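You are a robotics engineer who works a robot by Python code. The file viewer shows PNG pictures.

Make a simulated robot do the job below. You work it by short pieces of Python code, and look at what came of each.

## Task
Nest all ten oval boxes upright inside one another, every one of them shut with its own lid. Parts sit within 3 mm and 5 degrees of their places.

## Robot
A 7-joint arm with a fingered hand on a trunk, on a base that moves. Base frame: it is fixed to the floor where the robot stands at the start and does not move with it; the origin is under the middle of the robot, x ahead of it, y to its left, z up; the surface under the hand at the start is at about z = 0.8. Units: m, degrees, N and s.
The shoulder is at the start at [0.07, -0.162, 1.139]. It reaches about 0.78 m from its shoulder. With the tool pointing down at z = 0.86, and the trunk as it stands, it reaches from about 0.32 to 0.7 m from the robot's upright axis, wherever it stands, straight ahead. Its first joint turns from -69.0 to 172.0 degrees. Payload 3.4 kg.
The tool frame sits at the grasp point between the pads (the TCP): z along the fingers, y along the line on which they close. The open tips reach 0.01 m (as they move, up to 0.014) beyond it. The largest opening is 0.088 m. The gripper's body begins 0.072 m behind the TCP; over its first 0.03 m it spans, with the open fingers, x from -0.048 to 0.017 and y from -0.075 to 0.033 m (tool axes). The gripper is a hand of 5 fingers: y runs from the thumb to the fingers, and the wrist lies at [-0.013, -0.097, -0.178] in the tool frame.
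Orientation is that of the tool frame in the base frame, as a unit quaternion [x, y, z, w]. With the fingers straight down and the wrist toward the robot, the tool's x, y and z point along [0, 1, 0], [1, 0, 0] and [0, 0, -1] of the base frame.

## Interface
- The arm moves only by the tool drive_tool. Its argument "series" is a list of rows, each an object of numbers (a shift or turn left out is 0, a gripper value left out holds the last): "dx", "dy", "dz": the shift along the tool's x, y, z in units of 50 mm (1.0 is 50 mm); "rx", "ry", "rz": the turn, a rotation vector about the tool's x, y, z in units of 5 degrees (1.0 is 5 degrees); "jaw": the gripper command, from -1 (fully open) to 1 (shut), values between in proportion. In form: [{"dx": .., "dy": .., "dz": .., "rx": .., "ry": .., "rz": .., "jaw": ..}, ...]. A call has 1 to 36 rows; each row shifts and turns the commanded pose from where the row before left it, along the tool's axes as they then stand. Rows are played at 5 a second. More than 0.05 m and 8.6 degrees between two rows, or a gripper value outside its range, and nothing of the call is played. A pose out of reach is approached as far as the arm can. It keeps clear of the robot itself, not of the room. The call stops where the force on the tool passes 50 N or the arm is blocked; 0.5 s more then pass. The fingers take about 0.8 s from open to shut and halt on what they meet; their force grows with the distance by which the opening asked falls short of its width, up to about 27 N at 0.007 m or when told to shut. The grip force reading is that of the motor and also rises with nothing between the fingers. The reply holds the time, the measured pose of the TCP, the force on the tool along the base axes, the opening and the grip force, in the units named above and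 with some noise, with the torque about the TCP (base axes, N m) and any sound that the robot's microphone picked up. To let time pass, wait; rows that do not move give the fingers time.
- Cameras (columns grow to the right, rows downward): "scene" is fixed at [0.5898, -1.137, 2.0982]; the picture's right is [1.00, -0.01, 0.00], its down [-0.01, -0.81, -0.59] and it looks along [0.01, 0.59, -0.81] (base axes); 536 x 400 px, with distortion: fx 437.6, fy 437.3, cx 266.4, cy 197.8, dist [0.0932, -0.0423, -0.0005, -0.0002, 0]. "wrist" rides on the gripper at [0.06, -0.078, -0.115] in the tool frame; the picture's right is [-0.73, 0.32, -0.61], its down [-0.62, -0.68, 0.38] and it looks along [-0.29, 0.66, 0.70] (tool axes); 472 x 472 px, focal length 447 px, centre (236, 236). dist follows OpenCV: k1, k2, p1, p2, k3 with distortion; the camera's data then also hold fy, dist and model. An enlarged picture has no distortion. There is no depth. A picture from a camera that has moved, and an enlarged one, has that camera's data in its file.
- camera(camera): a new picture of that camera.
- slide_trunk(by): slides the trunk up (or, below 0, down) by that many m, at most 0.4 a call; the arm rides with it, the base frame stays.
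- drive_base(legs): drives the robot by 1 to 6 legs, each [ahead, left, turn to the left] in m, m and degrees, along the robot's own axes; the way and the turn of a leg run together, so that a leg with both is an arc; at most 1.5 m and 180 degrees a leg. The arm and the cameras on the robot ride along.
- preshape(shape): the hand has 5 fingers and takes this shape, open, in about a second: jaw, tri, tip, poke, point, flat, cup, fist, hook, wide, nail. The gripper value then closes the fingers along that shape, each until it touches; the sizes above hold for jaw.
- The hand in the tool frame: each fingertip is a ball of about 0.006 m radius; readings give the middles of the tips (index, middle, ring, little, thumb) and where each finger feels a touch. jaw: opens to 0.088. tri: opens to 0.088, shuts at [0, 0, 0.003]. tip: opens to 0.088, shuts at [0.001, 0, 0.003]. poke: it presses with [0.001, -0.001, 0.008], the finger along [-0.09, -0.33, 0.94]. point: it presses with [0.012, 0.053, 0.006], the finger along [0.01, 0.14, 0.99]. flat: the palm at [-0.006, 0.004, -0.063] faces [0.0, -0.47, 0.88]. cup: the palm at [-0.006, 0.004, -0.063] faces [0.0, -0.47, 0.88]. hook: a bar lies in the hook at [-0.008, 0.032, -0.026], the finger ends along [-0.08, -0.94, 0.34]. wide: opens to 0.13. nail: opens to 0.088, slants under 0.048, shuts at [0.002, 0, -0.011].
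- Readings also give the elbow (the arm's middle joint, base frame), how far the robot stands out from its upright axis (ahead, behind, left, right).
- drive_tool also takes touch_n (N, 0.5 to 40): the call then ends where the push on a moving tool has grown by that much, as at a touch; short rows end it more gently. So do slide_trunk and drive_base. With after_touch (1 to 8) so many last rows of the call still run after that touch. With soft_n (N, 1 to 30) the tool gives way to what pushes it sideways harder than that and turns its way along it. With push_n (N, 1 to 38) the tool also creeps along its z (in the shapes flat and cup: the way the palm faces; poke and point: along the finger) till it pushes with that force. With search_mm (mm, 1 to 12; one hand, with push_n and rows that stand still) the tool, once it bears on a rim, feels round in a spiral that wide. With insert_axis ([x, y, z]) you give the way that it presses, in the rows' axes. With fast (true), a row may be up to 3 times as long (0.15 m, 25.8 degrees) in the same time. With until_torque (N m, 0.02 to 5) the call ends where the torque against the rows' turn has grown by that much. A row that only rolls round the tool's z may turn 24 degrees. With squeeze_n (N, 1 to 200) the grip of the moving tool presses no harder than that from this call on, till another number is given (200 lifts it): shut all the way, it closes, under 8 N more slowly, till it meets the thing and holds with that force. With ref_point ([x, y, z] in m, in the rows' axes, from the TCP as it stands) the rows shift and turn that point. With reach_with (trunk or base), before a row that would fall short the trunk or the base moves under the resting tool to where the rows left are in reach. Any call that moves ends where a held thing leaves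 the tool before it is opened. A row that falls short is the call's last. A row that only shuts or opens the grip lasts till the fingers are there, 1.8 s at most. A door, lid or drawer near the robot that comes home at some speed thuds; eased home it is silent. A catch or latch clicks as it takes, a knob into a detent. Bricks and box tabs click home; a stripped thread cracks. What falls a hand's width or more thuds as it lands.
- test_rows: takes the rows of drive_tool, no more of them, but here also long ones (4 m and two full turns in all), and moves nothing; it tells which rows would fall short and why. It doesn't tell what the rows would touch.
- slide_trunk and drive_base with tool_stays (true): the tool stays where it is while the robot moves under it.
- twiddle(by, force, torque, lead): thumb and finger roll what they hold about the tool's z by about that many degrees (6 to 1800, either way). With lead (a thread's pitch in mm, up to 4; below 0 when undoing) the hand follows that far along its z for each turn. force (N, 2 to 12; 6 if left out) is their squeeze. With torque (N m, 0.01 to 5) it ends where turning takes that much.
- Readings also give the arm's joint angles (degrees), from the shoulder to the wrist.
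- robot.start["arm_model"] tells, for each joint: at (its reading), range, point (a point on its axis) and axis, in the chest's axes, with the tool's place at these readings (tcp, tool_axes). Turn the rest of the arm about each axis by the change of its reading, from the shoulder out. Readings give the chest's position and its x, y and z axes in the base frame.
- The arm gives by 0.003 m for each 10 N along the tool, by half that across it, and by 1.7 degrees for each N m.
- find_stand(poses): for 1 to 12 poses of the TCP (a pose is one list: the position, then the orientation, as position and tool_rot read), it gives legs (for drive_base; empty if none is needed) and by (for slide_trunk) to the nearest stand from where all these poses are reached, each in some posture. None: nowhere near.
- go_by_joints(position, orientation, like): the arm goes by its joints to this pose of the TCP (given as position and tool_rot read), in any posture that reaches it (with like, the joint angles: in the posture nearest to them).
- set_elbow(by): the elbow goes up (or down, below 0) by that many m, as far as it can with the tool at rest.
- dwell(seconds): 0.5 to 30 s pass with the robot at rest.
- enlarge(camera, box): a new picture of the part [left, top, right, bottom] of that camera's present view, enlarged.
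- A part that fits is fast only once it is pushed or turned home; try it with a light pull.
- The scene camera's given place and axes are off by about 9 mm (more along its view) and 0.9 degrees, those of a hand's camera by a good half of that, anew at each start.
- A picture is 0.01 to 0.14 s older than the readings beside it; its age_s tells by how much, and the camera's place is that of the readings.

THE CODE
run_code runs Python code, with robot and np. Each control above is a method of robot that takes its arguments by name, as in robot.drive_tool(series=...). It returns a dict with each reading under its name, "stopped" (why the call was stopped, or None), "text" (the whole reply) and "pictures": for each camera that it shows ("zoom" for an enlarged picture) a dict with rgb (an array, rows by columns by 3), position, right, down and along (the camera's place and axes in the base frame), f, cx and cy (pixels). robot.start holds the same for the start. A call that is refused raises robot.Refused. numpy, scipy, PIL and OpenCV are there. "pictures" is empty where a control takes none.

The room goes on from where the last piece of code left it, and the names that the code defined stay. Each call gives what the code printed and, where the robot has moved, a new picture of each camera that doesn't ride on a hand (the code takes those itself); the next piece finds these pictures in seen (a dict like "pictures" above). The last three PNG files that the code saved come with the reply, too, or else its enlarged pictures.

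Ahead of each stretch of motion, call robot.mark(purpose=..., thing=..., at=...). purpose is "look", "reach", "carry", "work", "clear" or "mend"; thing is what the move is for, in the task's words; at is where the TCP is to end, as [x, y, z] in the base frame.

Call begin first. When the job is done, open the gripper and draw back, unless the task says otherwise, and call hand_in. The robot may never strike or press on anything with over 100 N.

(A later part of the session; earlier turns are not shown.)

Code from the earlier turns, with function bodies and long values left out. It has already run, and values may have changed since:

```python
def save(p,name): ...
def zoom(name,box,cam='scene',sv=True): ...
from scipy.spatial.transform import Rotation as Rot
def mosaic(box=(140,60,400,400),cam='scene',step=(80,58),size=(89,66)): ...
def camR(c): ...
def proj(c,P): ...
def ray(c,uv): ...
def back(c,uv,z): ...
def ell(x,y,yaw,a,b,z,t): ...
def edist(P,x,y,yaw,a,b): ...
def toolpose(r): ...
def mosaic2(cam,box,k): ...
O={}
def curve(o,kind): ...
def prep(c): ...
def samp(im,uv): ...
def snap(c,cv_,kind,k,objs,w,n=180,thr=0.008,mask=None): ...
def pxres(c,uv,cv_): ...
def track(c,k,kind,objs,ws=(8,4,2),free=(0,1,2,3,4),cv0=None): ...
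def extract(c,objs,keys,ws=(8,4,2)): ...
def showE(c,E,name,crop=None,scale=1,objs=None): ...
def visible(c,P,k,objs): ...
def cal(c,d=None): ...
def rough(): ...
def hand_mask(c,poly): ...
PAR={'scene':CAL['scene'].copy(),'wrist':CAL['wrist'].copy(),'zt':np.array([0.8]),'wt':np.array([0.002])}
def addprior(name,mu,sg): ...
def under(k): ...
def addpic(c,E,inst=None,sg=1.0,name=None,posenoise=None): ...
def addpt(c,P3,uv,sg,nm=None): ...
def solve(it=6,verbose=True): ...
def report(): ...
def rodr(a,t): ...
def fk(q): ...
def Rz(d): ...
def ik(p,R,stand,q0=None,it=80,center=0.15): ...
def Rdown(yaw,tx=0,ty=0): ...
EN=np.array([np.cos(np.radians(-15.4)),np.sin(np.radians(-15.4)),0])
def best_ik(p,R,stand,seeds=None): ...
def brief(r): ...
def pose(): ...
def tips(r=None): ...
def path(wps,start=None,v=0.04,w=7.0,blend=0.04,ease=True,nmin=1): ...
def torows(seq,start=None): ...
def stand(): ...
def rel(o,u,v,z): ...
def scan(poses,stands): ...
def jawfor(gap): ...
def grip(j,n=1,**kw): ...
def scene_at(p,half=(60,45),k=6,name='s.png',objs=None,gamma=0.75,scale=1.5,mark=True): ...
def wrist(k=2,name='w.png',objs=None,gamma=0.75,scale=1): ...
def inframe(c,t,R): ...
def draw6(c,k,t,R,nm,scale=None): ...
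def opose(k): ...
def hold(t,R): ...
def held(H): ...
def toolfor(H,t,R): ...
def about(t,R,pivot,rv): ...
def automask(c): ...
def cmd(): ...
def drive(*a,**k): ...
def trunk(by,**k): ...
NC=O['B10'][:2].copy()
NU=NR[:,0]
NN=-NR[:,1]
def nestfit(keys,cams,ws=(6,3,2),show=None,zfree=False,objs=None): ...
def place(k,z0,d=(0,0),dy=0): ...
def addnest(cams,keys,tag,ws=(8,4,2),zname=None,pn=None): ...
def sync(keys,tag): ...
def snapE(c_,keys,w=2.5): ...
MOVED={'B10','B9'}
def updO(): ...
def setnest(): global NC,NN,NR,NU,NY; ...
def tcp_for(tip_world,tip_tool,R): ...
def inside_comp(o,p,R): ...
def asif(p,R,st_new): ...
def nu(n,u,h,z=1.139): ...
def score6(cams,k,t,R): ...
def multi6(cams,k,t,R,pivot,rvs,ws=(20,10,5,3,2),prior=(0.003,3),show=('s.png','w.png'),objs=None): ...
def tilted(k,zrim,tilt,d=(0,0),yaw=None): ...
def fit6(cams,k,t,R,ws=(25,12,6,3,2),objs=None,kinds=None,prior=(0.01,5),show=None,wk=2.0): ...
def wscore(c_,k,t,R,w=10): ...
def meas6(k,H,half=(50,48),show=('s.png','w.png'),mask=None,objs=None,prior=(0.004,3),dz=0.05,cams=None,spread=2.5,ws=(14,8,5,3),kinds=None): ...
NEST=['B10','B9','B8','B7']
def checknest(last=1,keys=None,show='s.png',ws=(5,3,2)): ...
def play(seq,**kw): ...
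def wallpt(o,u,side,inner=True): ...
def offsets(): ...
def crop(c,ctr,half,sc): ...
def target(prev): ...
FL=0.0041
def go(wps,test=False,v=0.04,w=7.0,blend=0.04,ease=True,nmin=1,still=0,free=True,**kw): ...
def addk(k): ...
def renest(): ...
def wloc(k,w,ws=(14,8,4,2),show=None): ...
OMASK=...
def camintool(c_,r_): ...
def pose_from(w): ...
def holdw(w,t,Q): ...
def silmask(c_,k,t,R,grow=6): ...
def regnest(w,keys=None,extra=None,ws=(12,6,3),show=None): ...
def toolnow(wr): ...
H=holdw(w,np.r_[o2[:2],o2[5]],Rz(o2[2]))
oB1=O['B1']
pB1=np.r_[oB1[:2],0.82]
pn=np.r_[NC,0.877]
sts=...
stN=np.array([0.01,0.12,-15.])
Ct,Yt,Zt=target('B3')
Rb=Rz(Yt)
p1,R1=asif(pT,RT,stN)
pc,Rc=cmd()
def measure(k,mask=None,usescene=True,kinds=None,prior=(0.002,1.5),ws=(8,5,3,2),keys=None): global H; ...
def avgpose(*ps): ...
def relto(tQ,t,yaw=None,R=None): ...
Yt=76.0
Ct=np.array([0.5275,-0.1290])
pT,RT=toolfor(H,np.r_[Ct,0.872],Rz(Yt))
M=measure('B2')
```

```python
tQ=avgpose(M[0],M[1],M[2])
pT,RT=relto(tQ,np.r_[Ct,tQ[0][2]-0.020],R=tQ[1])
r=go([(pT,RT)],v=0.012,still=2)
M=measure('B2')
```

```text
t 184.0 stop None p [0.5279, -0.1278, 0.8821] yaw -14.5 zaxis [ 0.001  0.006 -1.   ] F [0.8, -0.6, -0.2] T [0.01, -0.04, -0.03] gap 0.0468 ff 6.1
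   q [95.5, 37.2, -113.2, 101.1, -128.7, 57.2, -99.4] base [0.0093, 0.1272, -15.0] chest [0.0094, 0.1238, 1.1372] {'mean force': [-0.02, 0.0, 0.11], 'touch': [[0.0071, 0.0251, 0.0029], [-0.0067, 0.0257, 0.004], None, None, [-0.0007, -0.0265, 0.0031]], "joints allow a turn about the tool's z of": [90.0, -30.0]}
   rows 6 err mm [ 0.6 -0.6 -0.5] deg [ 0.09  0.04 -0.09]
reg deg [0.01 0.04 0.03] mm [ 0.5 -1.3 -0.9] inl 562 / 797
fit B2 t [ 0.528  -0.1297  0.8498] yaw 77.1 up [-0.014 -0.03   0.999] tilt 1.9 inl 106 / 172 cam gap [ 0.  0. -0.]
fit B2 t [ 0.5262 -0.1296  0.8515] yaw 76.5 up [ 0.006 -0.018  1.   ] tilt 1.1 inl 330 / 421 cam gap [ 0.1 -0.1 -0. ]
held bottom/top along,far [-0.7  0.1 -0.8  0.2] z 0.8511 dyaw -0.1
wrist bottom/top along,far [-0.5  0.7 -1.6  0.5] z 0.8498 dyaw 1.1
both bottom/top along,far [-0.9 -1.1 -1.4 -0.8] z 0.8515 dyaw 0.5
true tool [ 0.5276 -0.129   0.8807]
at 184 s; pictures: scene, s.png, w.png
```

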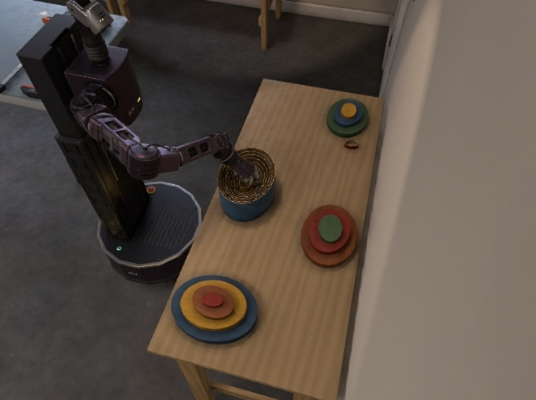

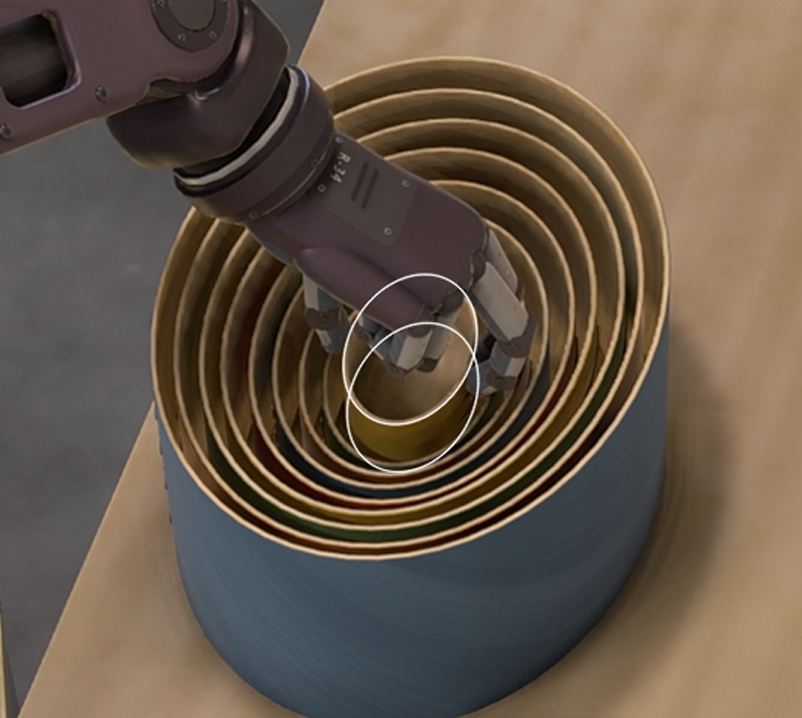

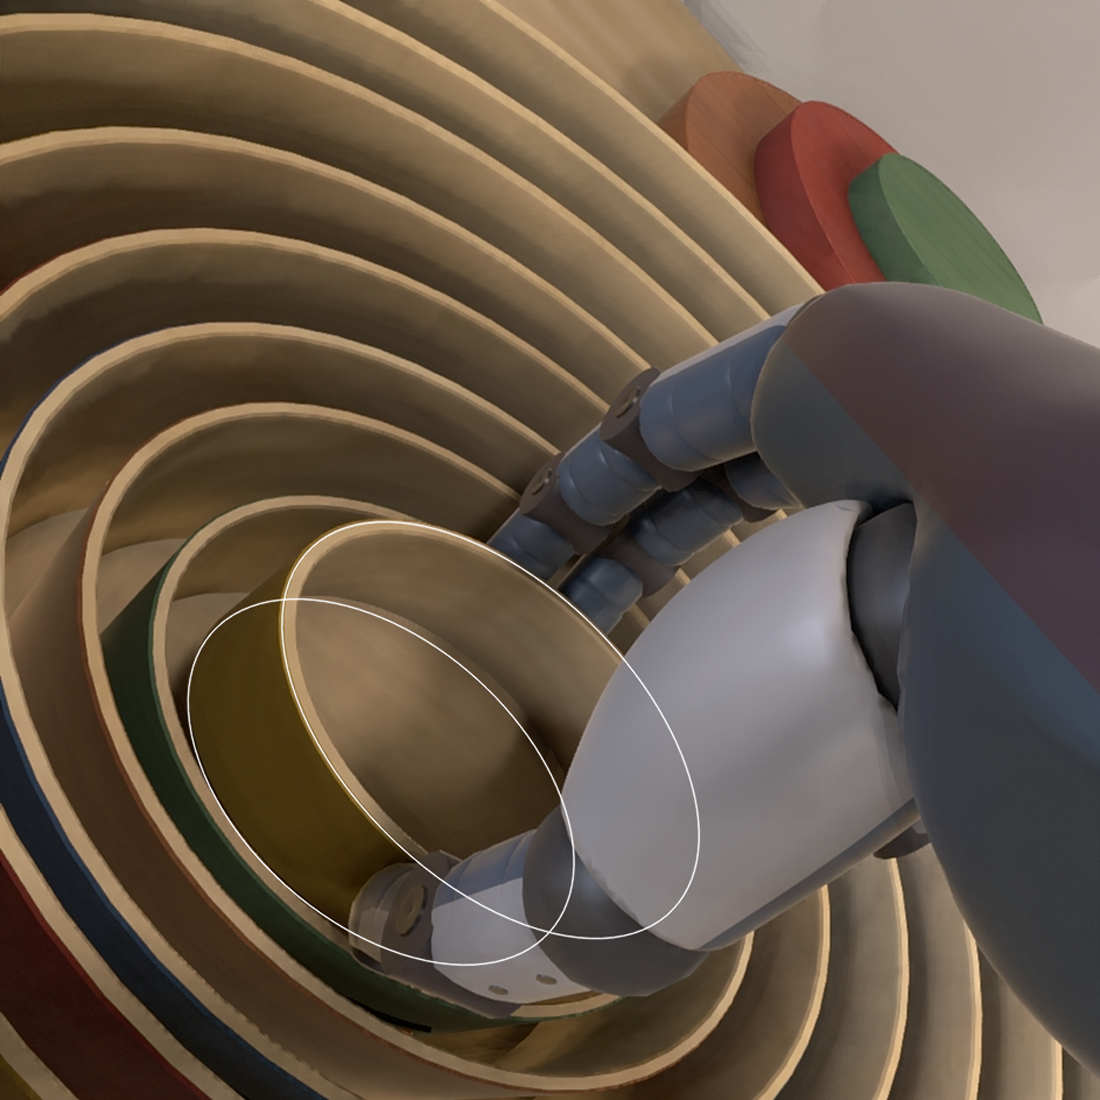

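```python
sts=[np.r_[nu(n,u,h)[:3],cz] for n in(0.10,0.14,0.18) for u in(0.3,0.38,0.46) for h in(0,15,30,45) for cz in (1.138,)]
scan([(pB1,Rdown(-6.5)),(pB1+[0,0,0.12],Rdown(-6.5)),(np.r_[NC,0.872],Rdown(-104)),(np.r_[NC,0.96],Rdown(-104))],sts)
pA=np.r_[O['L1'][:2],0.872]
sts=[np.r_[nu(n,u,h)[:3],cz] for n in(0.0,0.08,0.16) for u in(-0.3,-0.2,-0.1,0,0.1) for h in(-30,-15,0,15,30) for cz in (1.138,)]
print('L1 across'); scan([(pA,Rdown(-99)),(pA+[0,0,0.09],Rdown(-99)),(np.r_[NC,0.872],Rdown(-14)),(np.r_[NC,0.96],Rdown(-14))],sts)
```

```text
[ 0.257  0.406 15.     1.138] [27. 24. 23. 13.] n=0.140
[ 0.236  0.329 15.     1.138] [38. 28. 16. 11.] n=0.140
[ 0.197  0.34  15.     1.138] [11. 19. 14. 14.] n=0.100
[0.296 0.396 0.    1.138] [36. 30.  9. 17.] n=0.180
[ 0.219  0.417 30.     1.138] [ 8. 11. 20.  8.] n=0.100
[ 0.296  0.396 15.     1.138] [42. 26. 22.  8.] n=0.180
L1 across
[2.700e-02 9.600e-02 3.000e+01 1.138e+00] [25. 20. 15. 12.] n=-0.000
[  0.027   0.096 -15.      1.138] [17.  8. 19. 17.] n=-0.000
[  0.104   0.075 -30.      1.138] [12.  6. 16. 18.] n=0.080
[-0.053 -0.193 30.     1.138] [ 5. 17.  7.  5.] n=0.000
[ 2.400e-02 -2.140e-01  3.000e+01  1.138e+00] [16. 12.  4.  4.] n=0.080
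[0.027 0.096 0.    1.138] [15.  4. 14. 10.] n=-0.000
at 184 s; pictures: none, as the robot has not moved
```

```python
stB1=np.array([0.25,0.375,15.])
Rg=Rdown(-6.5); pre=np.r_[oB1[:2]-0.01*EN[:2],0.95]
p1,R1=asif(pre,Rg,stB1); print(p1,R1[:,1])
s0=stand()[:3]; pl=Rz(-s0[2])@(p1-np.r_[s0[:2],0])
for f in np.linspace(0,1,6):
    s_=s0+f*(stB1-s0); q=np.r_[s_[:2],0]+Rz(s_[2])@pl; print(np.round(q,3),round(q@EN,3))
robot.mark(purpose='clear',thing='yellow box 2',at=[float(x) for x in p1])
grip(jawfor(0.0565),n=1)
pc,Rc=cmd()
r=go([(pc+[0,0,0.055],Rc),(p1,R1,jawfor(0.072))],v=0.04)
addk('B2'); MOVED.add('B2')
robot.mark(purpose='reach',thing='red box 1',at=[float(x) for x in pB1])
r=drive(*stB1)
c=checknest(); offsets()
w=wrist(name='w.png',objs={'B1':O['B1']})
```

```text
[ 0.47158866 -0.44501786  0.95      ] [ 0.80350357 -0.59529994  0.        ]
[ 0.472 -0.445  0.95 ] 0.573
[ 0.577 -0.343  0.95 ] 0.647
[ 0.676 -0.236  0.95 ] 0.714
[ 0.769 -0.123  0.95 ] 0.774
[ 0.856 -0.007  0.95 ] 0.827
[0.935 0.114 0.95 ] 0.871
t 185.2 stop None p [0.528, -0.1279, 0.8824] yaw -14.5 zaxis [ 0.001  0.006 -1.   ] F [-0.5, -0.1, -0.5] T [-0.01, -0.05, 0.03] gap 0.0576 ff 0.1
   q [95.5, 37.2, -113.2, 101.1, -128.7, 57.2, -99.4] base [0.0093, 0.1272, -15.0] chest [0.0094, 0.1238, 1.1372] {'mean force': [-0.36, 0.02, -0.22], "joints allow a turn about the tool's z of": [90.0, -30.0]}
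   tips [[0.0074, 0.0334, 0.0032], [-0.0083, 0.0361, 0.0033], [-0.0203, -0.0061, -0.051], [-0.031, -0.0061, -0.0558], [-0.0008, -0.0347, 0.0029]]
t 188.0 stop None p [0.4716, -0.4438, 0.9512] yaw -36.4 zaxis [ 0.  0. -1.] F [-0.9, -0.4, 0.4] T [0.01, -0.01, 0.0] gap 0.0726 ff 0.1
   q [104.4, 61.1, -114.0, 72.8, -103.6, 50.8, -139.2] base [0.0093, 0.1272, -15.0] chest [0.0087, 0.1239, 1.1338] {"joints allow a turn about the tool's z of": [80.0, -10.0]}
   rows 12 err mm [0.  1.2 1.2] deg [ 0.   -0.    0.13]
t 190.4 stop None p [0.9356, 0.1155, 0.9526] yaw -6.1 zaxis [ 0.003 -0.003 -1.   ] F [0.1, 0.8, -0.1] T [0.05, -0.01, -0.01] gap 0.0726 ff 0.0
   q [104.5, 61.3, -114.1, 73.0, -103.8, 50.9, -139.1] base [0.2484, 0.3784, 15.1] chest [0.2502, 0.3734, 1.1342] 
B10 along 0.0 far 0.0 mm yaw -0.0 ztop 0.9141 inl 359 / 359
B9 along -1.2 far -0.7 mm yaw -0.3 ztop 0.9075 inl 359 / 360
B8 along 0.1 far 0.1 mm yaw -3.1 ztop 0.9012 inl 361 / 361
B7 along 0.4 far -1.8 mm yaw -2.8 ztop 0.8949 inl 361 / 361
B6 along -0.5 far -0.5 mm yaw -2.2 ztop 0.8887 inl 361 / 361
B5 along 0.5 far -1.8 mm yaw -0.9 ztop 0.8820 inl 361 / 361
B4 along -0.0 far -0.6 mm yaw -2.2 ztop 0.8759 inl 361 / 361
B3 along -1.7 far -0.9 mm yaw 1.1 ztop 0.8698 inl 361 / 361
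B2 along -2.6 far -0.5 mm yaw 1.1 ztop 0.8644 inl 361 / 361
B10 abs 0.0 0.0 yaw -0.0
B9 abs -1.2 -0.7 yaw -0.3  rel -1.2 -0.7 |1.4| yaw -0.2
B8 abs 0.1 0.1 yaw -3.1  rel 1.2 0.7 |1.4| yaw -2.8
B7 abs 0.4 -1.8 yaw -2.8  rel 0.3 -1.8 |1.9| yaw 0.3
B6 abs -0.5 -0.5 yaw -2.2  rel -0.9 1.2 |1.5| yaw 0.6
B5 abs 0.5 -1.8 yaw -0.9  rel 1.1 -1.2 |1.6| yaw 1.3
B4 abs -0.0 -0.6 yaw -2.2  rel -0.6 1.1 |1.3| yaw -1.3
B3 abs -1.7 -0.9 yaw 1.1  rel -1.6 -0.3 |1.7| yaw 3.2
B2 abs -2.6 -0.5 yaw 1.1  rel -0.9 0.4 |1.0| yaw 0.0
at 190 s; pictures: scene, s.png, w.png
```

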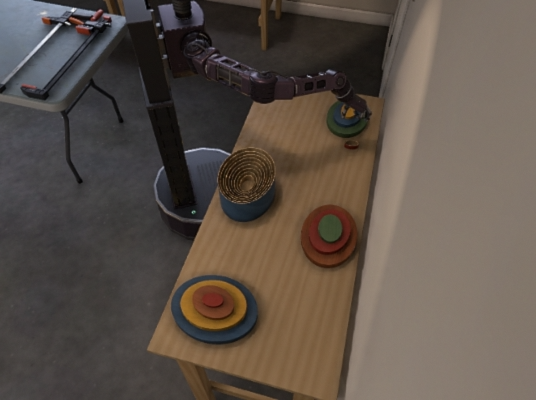

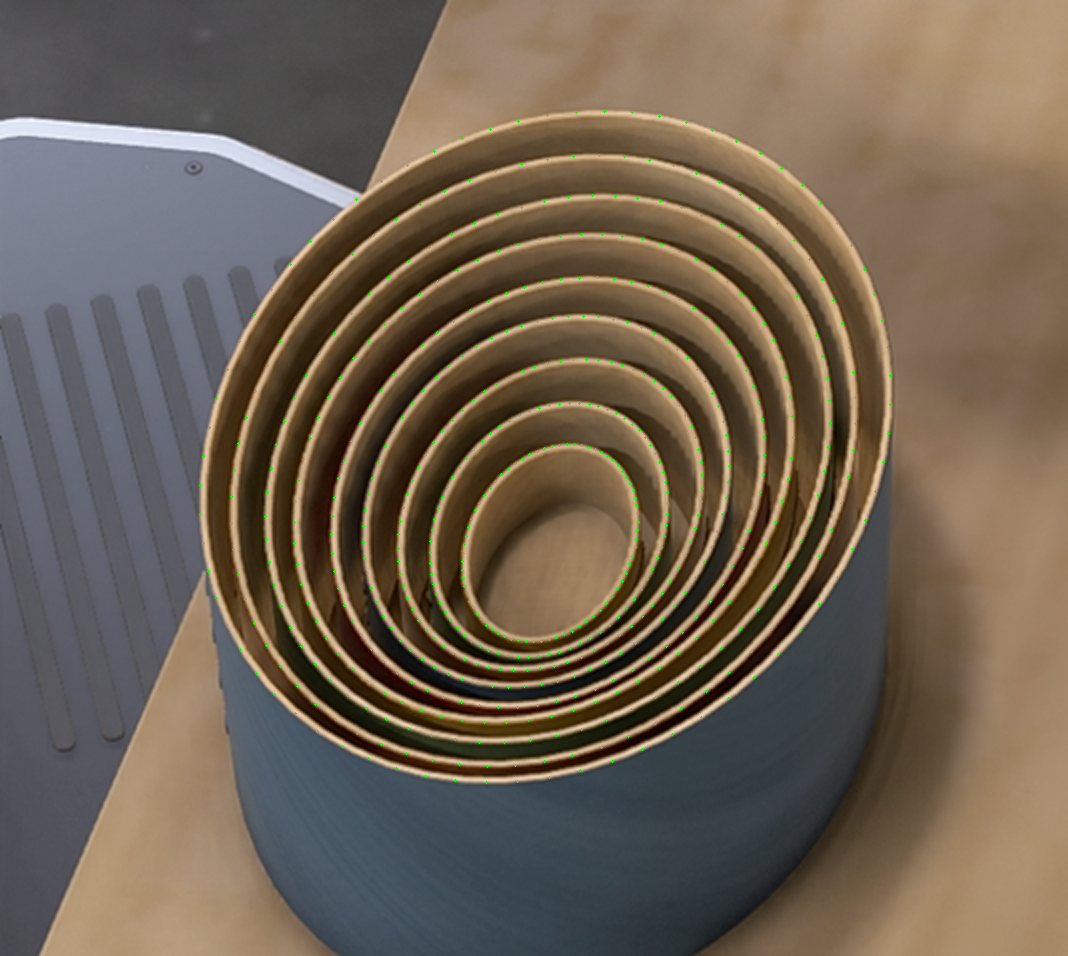

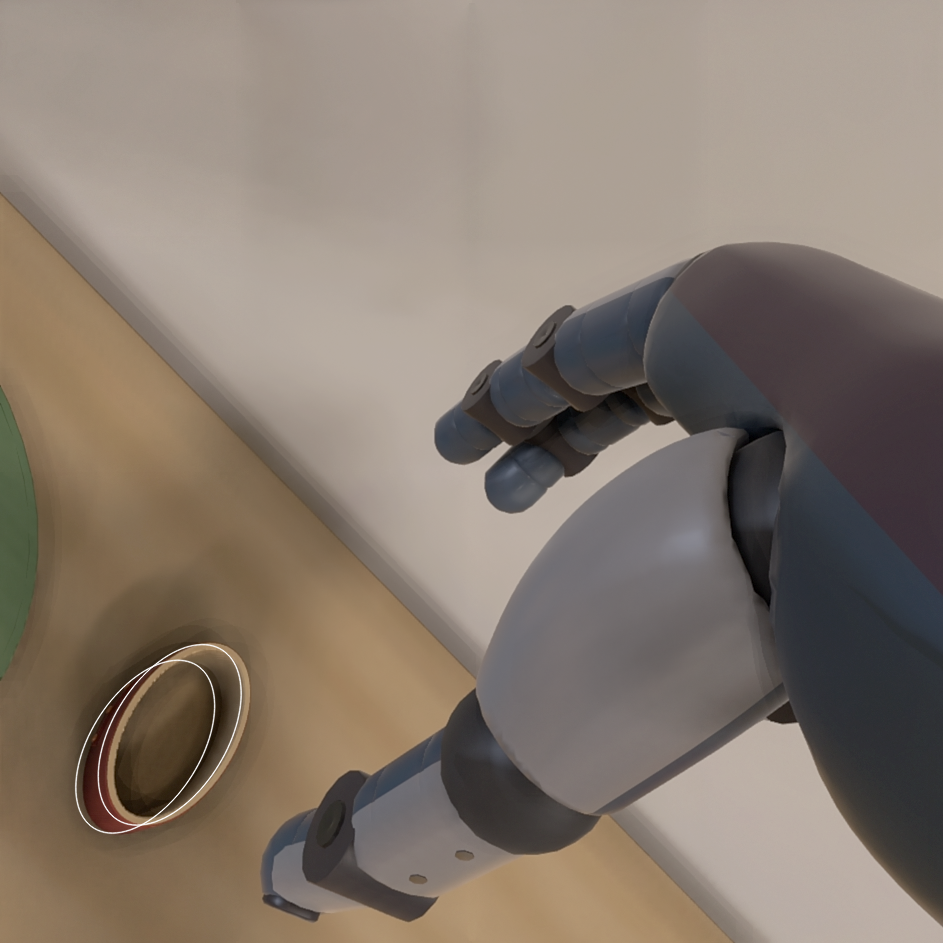

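```python
w['mask']=OMASK
o=wloc('B1',w); print(o)
Rg=Rdown(o[2]-180)
r=go([(np.r_[o[:2],0.838],Rg)],still=2)
w=wrist(name=None); w['mask']=OMASK
o=wloc('B1',w,show=['w.png']); print(o)
```

```text
fit B1 t [0.9449 0.1097 0.8024] yaw 173.3 up [ 0.003 -0.002  1.   ] tilt 0.2 inl 402 / 404 cam gap [ 0. -0.  0.]
[9.44865021e-01 1.09731898e-01 1.73342524e+02 2.74140932e-02
 1.64717113e-02 8.02361736e-01 8.21706256e-01]
t 191.9 stop None p [0.9449, 0.113, 0.8375] yaw -6.6 zaxis [-0.003 -0.003 -1.   ] F [0.2, 0.9, 0.8] T [0.0, 0.02, 0.03] gap 0.0726 ff 0.1
   q [88.1, 55.9, -114.7, 62.8, -106.0, 35.6, -135.4] base [0.2485, 0.3785, 15.1] chest [0.2513, 0.3752, 1.1332] {'mean force': [-0.09, -0.29, 0.12], "joints allow a turn about the tool's z of": [70.0, -10.0]}
   rows 7 err mm [ 0.   3.3 -0.5] deg [-0.15  0.17  0.01]
fit B1 t [0.9441 0.111  0.802 ] yaw 173.4 up [ 0.006 -0.004  1.   ] tilt 0.4 inl 303 / 310 cam gap [-0. -0.  0.]
[9.44056931e-01 1.10951984e-01 1.73394169e+02 2.74140932e-02
 1.64717113e-02 8.01964730e-01 8.21309250e-01]
at 192 s; pictures: scene, w.png
```

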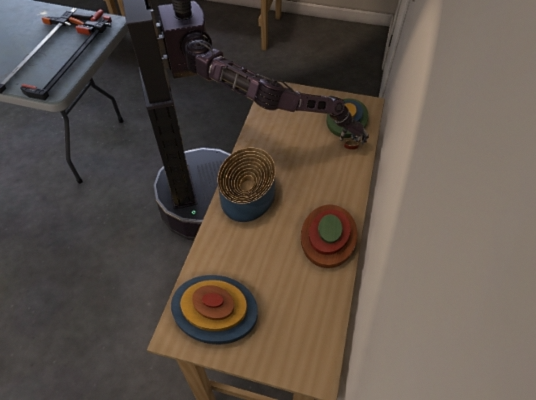

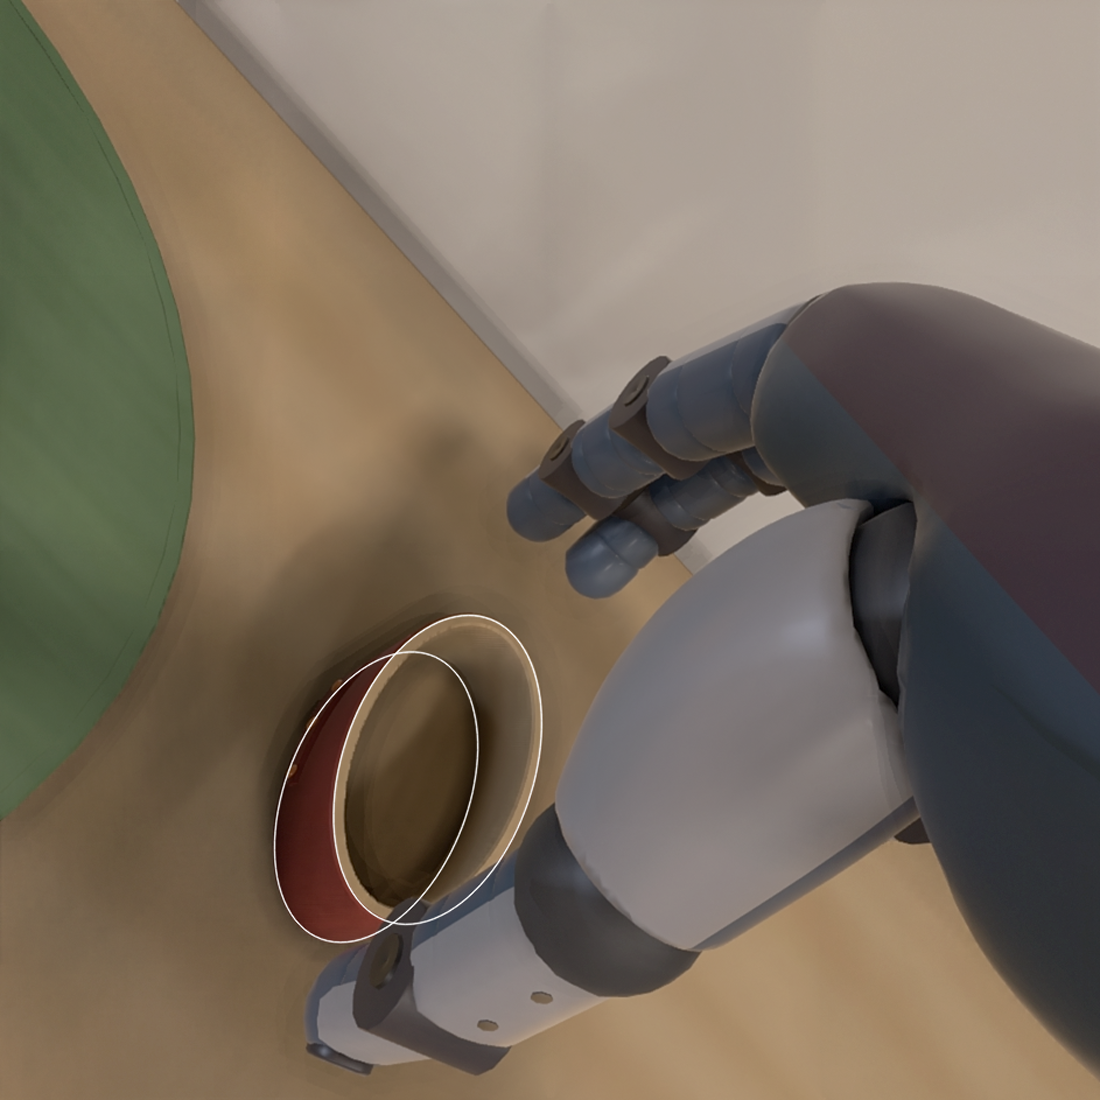

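```python
Rg=Rdown(o[2]-180)
r=go([(np.r_[o[:2]+Rg[:2,1]*0.0,0.8203],Rg,jawfor(0.062))],v=0.015,still=2)
p,R=pose(); print('off',np.round(R.T@(np.r_[o[:2],p[2]]-p)*1e3,1))
grip(1,squeeze_n=4)
w=wrist(name=None); w['mask']=OMASK
o2=wloc('B1',w,show=['w.png']); print(o2)
H=holdw(w,np.r_[o2[:2],o2[5]],Rz(o2[2])); print(H)
```

```text
t 193.1 stop None p [0.9451, 0.1116, 0.8198] yaw -6.6 zaxis [-0.003 -0.003 -1.   ] F [-0.4, -0.2, -0.9] T [0.01, 0.02, -0.01] gap 0.063 ff 0.1
   q [85.6, 54.9, -114.7, 60.8, -106.1, 33.3, -135.1] base [0.2485, 0.3784, 15.1] chest [0.2514, 0.3752, 1.1332] {'mean force': [0.04, 0.09, -0.44], "joints allow a turn about the tool's z of": [70.0, 0.0]}
   rows 6 err mm [ 1.   0.6 -0.5] deg [-0.15  0.17 -0.04]
off [-0.8 -1.   0. ]
t 194.3 stop None p [0.9451, 0.1115, 0.8199] yaw -6.6 zaxis [-0.003 -0.003 -1.   ] F [-0.1, -0.5, 0.5] T [-0.03, 0.02, -0.03] gap 0.0511 ff 3.9
   q [85.6, 54.9, -114.7, 60.8, -106.1, 33.3, -135.1] base [0.2485, 0.3784, 15.1] chest [0.2513, 0.3752, 1.1332] {'mean force': [-0.44, -0.15, -0.16], 'touch': [[0.0048, 0.0255, 0.0026], [-0.0052, 0.0266, 0.0027], None, None, [-0.0011, -0.028, 0.0031]], "joints allow a turn about the tool's z of": [70.0, 0.0]}
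   tips [[0.0083, 0.0304, 0.0028], [-0.0088, 0.0297, 0.0031], [-0.021, -0.0057, -0.0493], [-0.031, -0.0071, -0.0538], [0.0001, -0.0332, 0.0038]]
fit B1 t [0.942  0.1107 0.8009] yaw 173.7 up [ 0.008 -0.009  1.   ] tilt 0.7 inl 222 / 232 cam gap [-0. -0.  0.]
[9.42006719e-01 1.10714645e-01 1.73681459e+02 2.74140932e-02
 1.64717113e-02 8.00942013e-01 8.20286533e-01]
(array([-0.00024134, -0.00131029,  0.01838528]), array([[-0.00522272, -0.99998348, -0.0024006 ],
       [-0.99998517,  0.00522641, -0.00153184],
       [ 0.00154436,  0.00239257, -0.99999595]]))
at 194 s; pictures: scene, w.png
```

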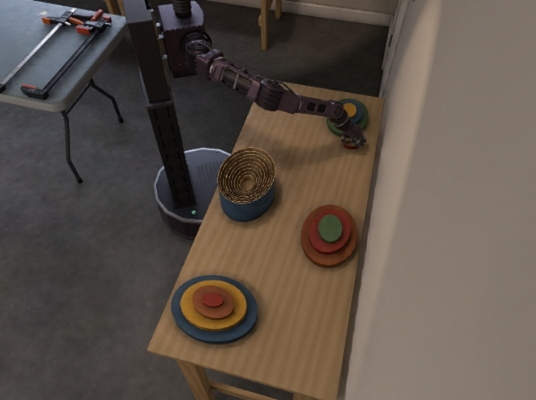

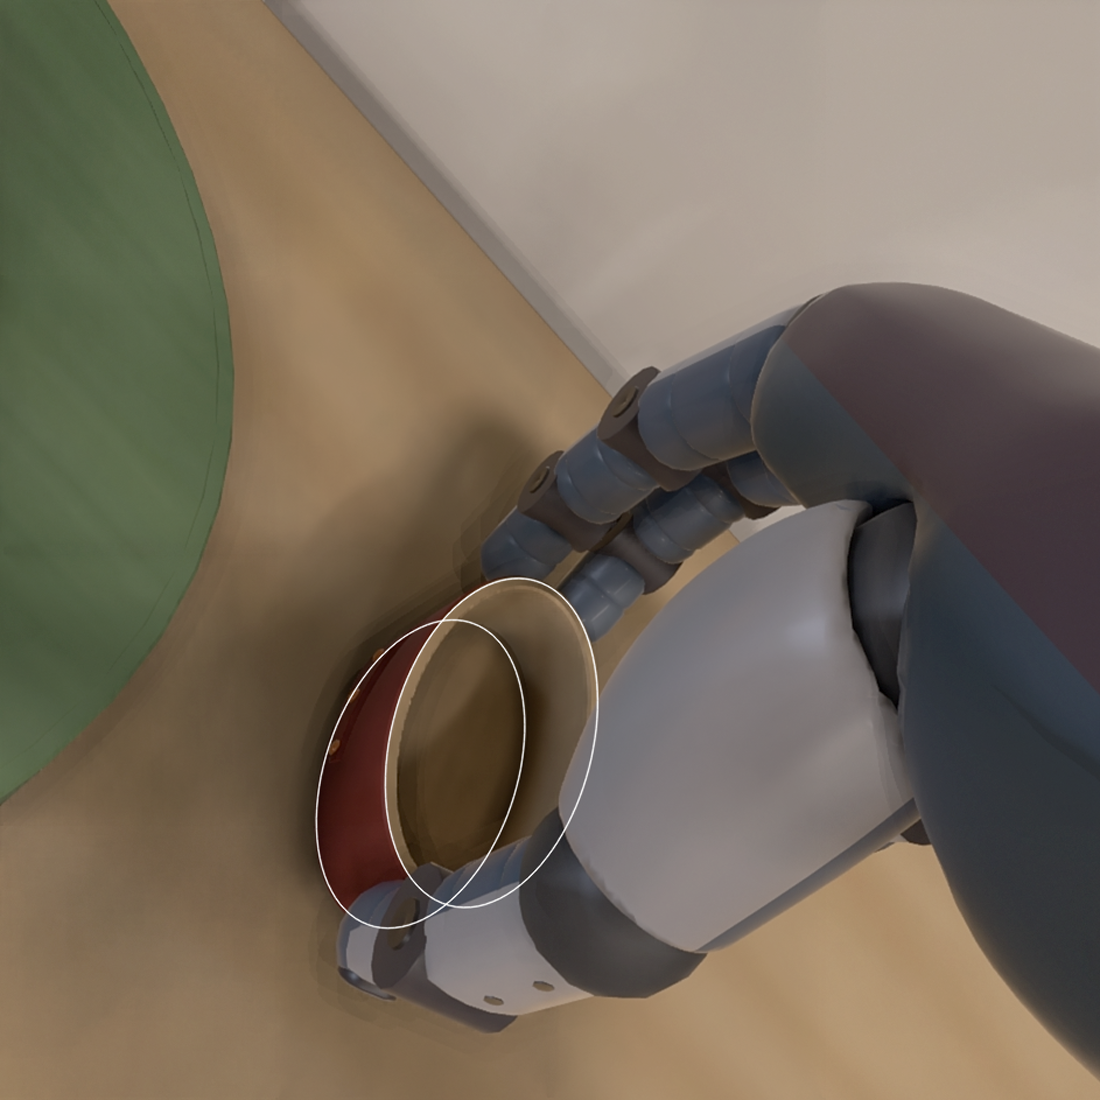

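```python
Zt=O['B2'][5]+FL; Ct=np.array([0.5275,-0.1293]); Yt=76.0
pT,RT=toolfor(H,np.r_[Ct,0.935],Rz(Yt)); print(pT,np.degrees(np.arctan2(RT[1,1],RT[0,1])))
pc,Rc=cmd()
pm=np.array([0.78,-0.06,0.95])
wps=[(pc+[0,0,0.05],Rc),(pm,Rdown(-50)),(pT,RT),(pT-[0,0,0.068],RT)]
go(wps,test=True,v=0.04,w=7.5)
```

```text
[ 0.52744605 -0.13066749  0.95338261] -104.29945277083897
19 every row is in reach
at 194 s; pictures: scene
```

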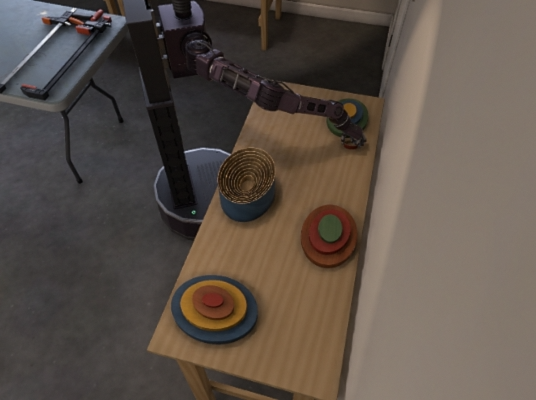

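```python
robot.mark(purpose='carry',thing='red box 1',at=[float(Ct[0]),float(Ct[1]),0.875])
wps=[(pc+[0,0,0.05],Rc),(pm+[0,0,0.005],Rdown(-50)),(pT+[0,0,0.004],RT),(pT-[0,0,0.06],RT)]
r=go(wps,v=0.04,w=7.5,still=2,blend=0.03)
M=measure('B1')
```

```text
t 200.0 stop None p [0.5255, -0.1319, 0.8926] yaw -104.5 zaxis [-0.001  0.006 -1.   ] F [0.4, 0.2, -0.8] T [0.0, 0.01, -0.03] gap 0.0505 ff 3.9
   q [30.6, 123.9, -77.9, 121.2, -117.4, 64.6, -40.4] base [0.2485, 0.3784, 15.1] chest [0.2481, 0.3749, 1.1348] {'mean force': [-0.04, 0.01, -0.22], 'touch': [[0.0043, 0.0249, 0.0027], [-0.0047, 0.0259, 0.0026], None, None, [-0.0006, -0.029, 0.0033]], "joints allow a turn about the tool's z of": [120.0, -190.0]}
   rows 21 err mm [-1.9 -1.2 -0.8] deg [ 0.24 -0.04 -0.18]
reg deg [0.33 0.1  0.06] mm [-1.2 -3.1 -0.5] inl 784 / 1055
fit B1 t [ 0.5258 -0.1315  0.8738] yaw 75.6 up [-0.004 -0.024  1.   ] tilt 1.4 inl 226 / 232 cam gap [0. 0. 0.]
fit B1 t [ 0.5254 -0.1316  0.8736] yaw 76.8 up [-0.    -0.009  1.   ] tilt 0.5 inl 495 / 534 cam gap [ 0.2 -0.2 -0.1]
held bottom/top along,far [-3.4 -1.3 -3.6 -1.3] z 0.8730 dyaw -0.0
wrist bottom/top along,far [-2.6 -1.1 -3.  -1.1] z 0.8738 dyaw -0.4
both bottom/top along,far [-2.7 -1.5 -2.9 -1.4] z 0.8736 dyaw 0.8
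true tool [ 0.5254 -0.1338  0.8914]
at 200 s; pictures: scene, s.png, w.png
```

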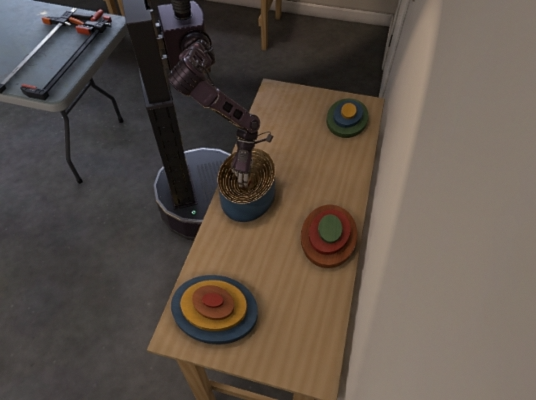

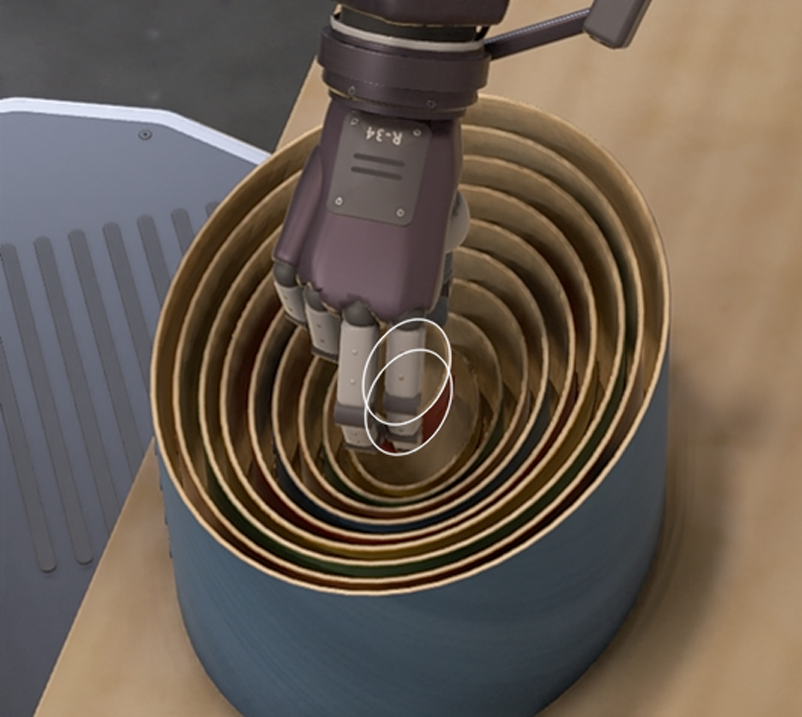

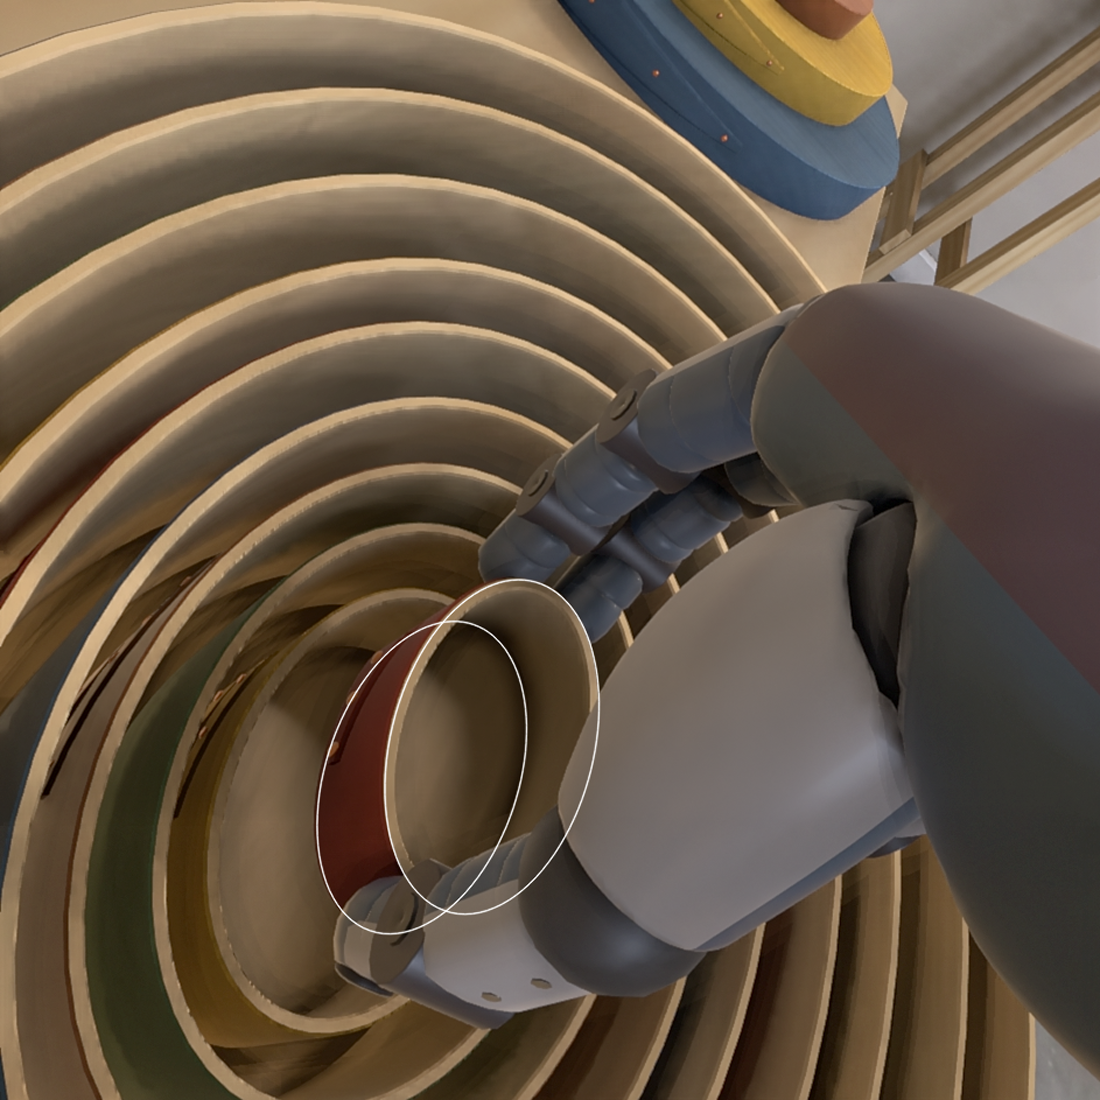

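```python
wr=M[4]; w0=cal(wr['raw']); w0['mask']=OMASK
ex=silmask(w0,'B1',*held(H),grow=10)
wr2=regnest(w0,keys=NEST[:-2],extra=ex); wr2['mask']=wr2['nmask']
Osave={k:O[k].copy() for k in NEST}
nestfit(NEST,[c,wr2],ws=(3,2),zfree=True,show=['s.png','w.png'])
```

```text
reg deg [0.27 0.04 0.08] mm [-1.2 -2.6 -0.4] inl 666 / 825
B10 along -0.0 far 0.0 mm yaw -0.0 ztop 0.9141 inl 448 / 451
B9 along -1.3 far -0.6 mm yaw -0.3 ztop 0.9077 inl 463 / 469
B8 along -0.0 far 0.1 mm yaw -3.1 ztop 0.9013 inl 470 / 475
B7 along 0.4 far -1.8 mm yaw -2.8 ztop 0.8949 inl 469 / 474
B6 along -0.4 far -0.6 mm yaw -2.2 ztop 0.8885 inl 475 / 481
B5 along 0.4 far -1.7 mm yaw -0.9 ztop 0.8822 inl 498 / 506
B4 along 0.0 far -0.6 mm yaw -2.2 ztop 0.8758 inl 517 / 520
B3 along -1.2 far -1.0 mm yaw 0.9 ztop 0.8694 inl 540 / 549
B2 along -1.4 far -0.8 mm yaw 1.0 ztop 0.8629 inl 522 / 542
at 200 s; pictures: s.png, w.png
```

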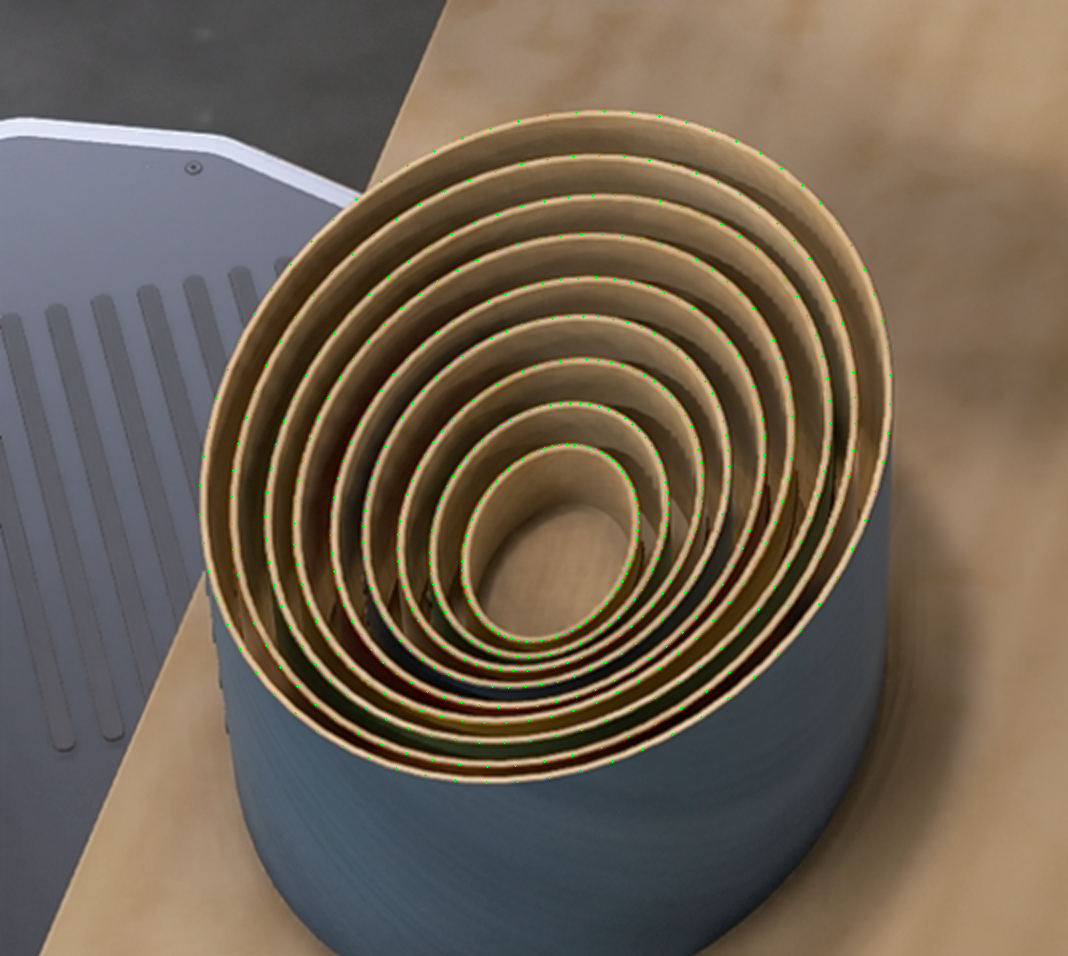

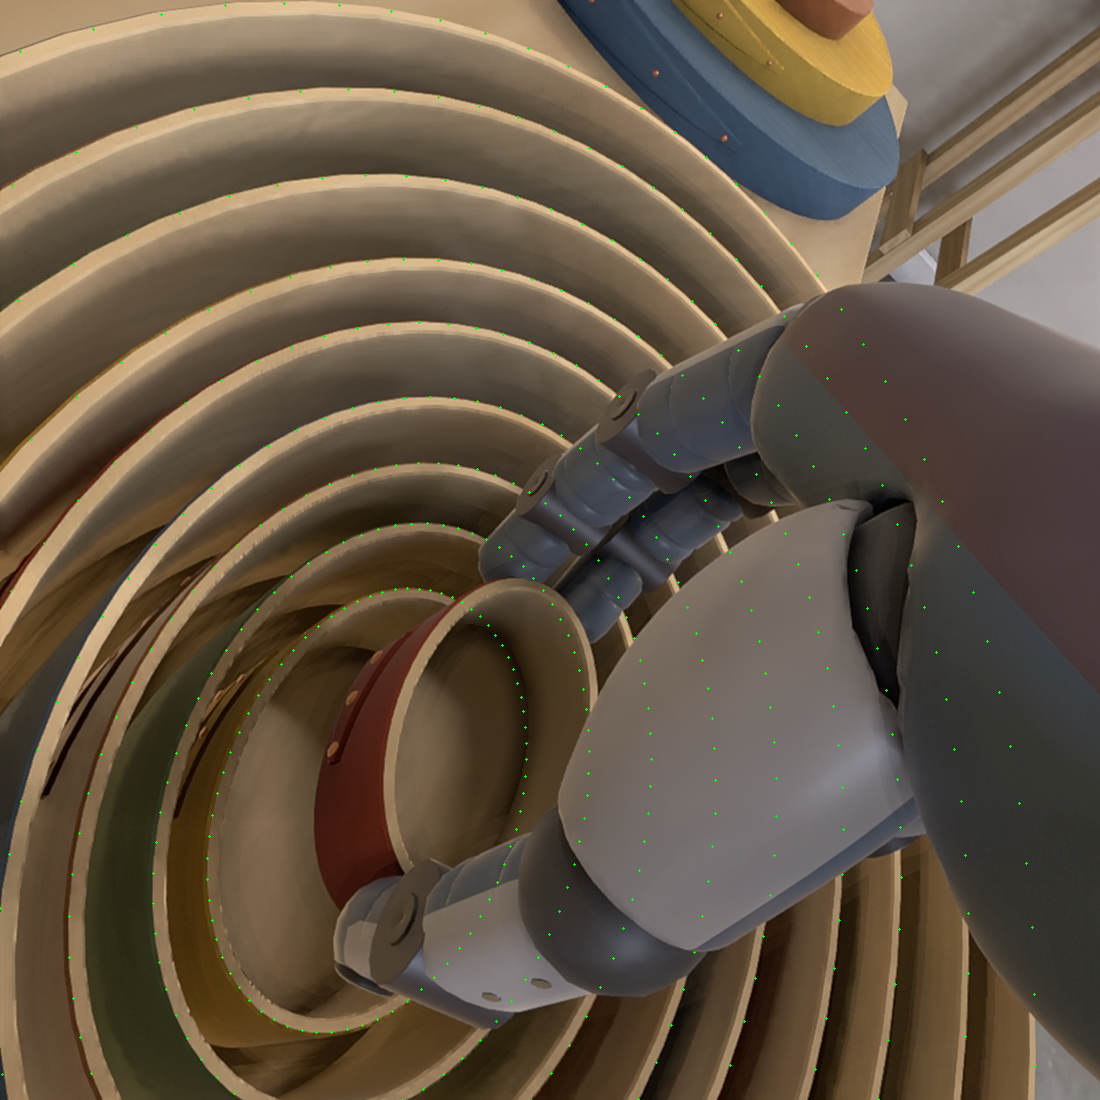

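```python
Ct=NC-0.0007*NU[:2]-0.0006*NN[:2]; Zt=0.8629-0.0063-0.0196; PAR['sB1'][2]=0.0196
t0=avgpose(M[0],M[1],M[2]); t0=(t0[0]+0.0004*NU,M[0][1])
pT,RT=relto(t0,np.r_[Ct,t0[0][2]-(0.8914-0.8745)],yaw=76)
r=go([(pT,RT)],v=0.012,still=2)
M=measure('B1')
```

```text
t 201.3 stop None p [0.5291, -0.1286, 0.8754] yaw -104.5 zaxis [-0.    -0.002 -1.   ] F [-0.6, -0.6, 0.3] T [-0.01, 0.01, 0.0] gap 0.0505 ff 4.8
   q [30.0, 120.9, -79.1, 120.7, -120.1, 65.0, -37.2] base [0.2485, 0.3784, 15.1] chest [0.2481, 0.3749, 1.1348] {'mean force': [0.64, -0.19, -0.02], 'touch': [[0.0051, 0.0258, 0.0034], [-0.0053, 0.0256, 0.0036], None, None, [-0.0011, -0.0292, 0.0029]], "joints allow a turn about the tool's z of": [350.0, -200.0]}
   rows 6 err mm [ 1.2  0.5 -0.6] deg [ 0.08 -0.13 -0.1 ]
reg deg [0.22 0.04 0.01] mm [-1.  -2.5 -1.4] inl 1017 / 1179
fit B1 t [ 0.5279 -0.1284  0.8564] yaw 75.5 up [-0.005 -0.014  1.   ] tilt 0.8 inl 219 / 230 cam gap [0. 0. 0.]
fit B1 t [ 0.5275 -0.1286  0.856 ] yaw 76.4 up [ 0.002 -0.002  1.   ] tilt 0.2 inl 459 / 514 cam gap [ 0.1 -0.1 -0. ]
held bottom/top along,far [0.1 0.1 0.1 0.1] z 0.8559 dyaw -0.1
wrist bottom/top along,far [0.9 0.3 0.6 0.3] z 0.8564 dyaw -0.5
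both bottom/top along,far [ 0.5 -0.   0.5  0. ] z 0.8560 dyaw 0.4
true tool [ 0.5275 -0.1305  0.8743]
at 201 s; pictures: scene, s.png, w.png
```

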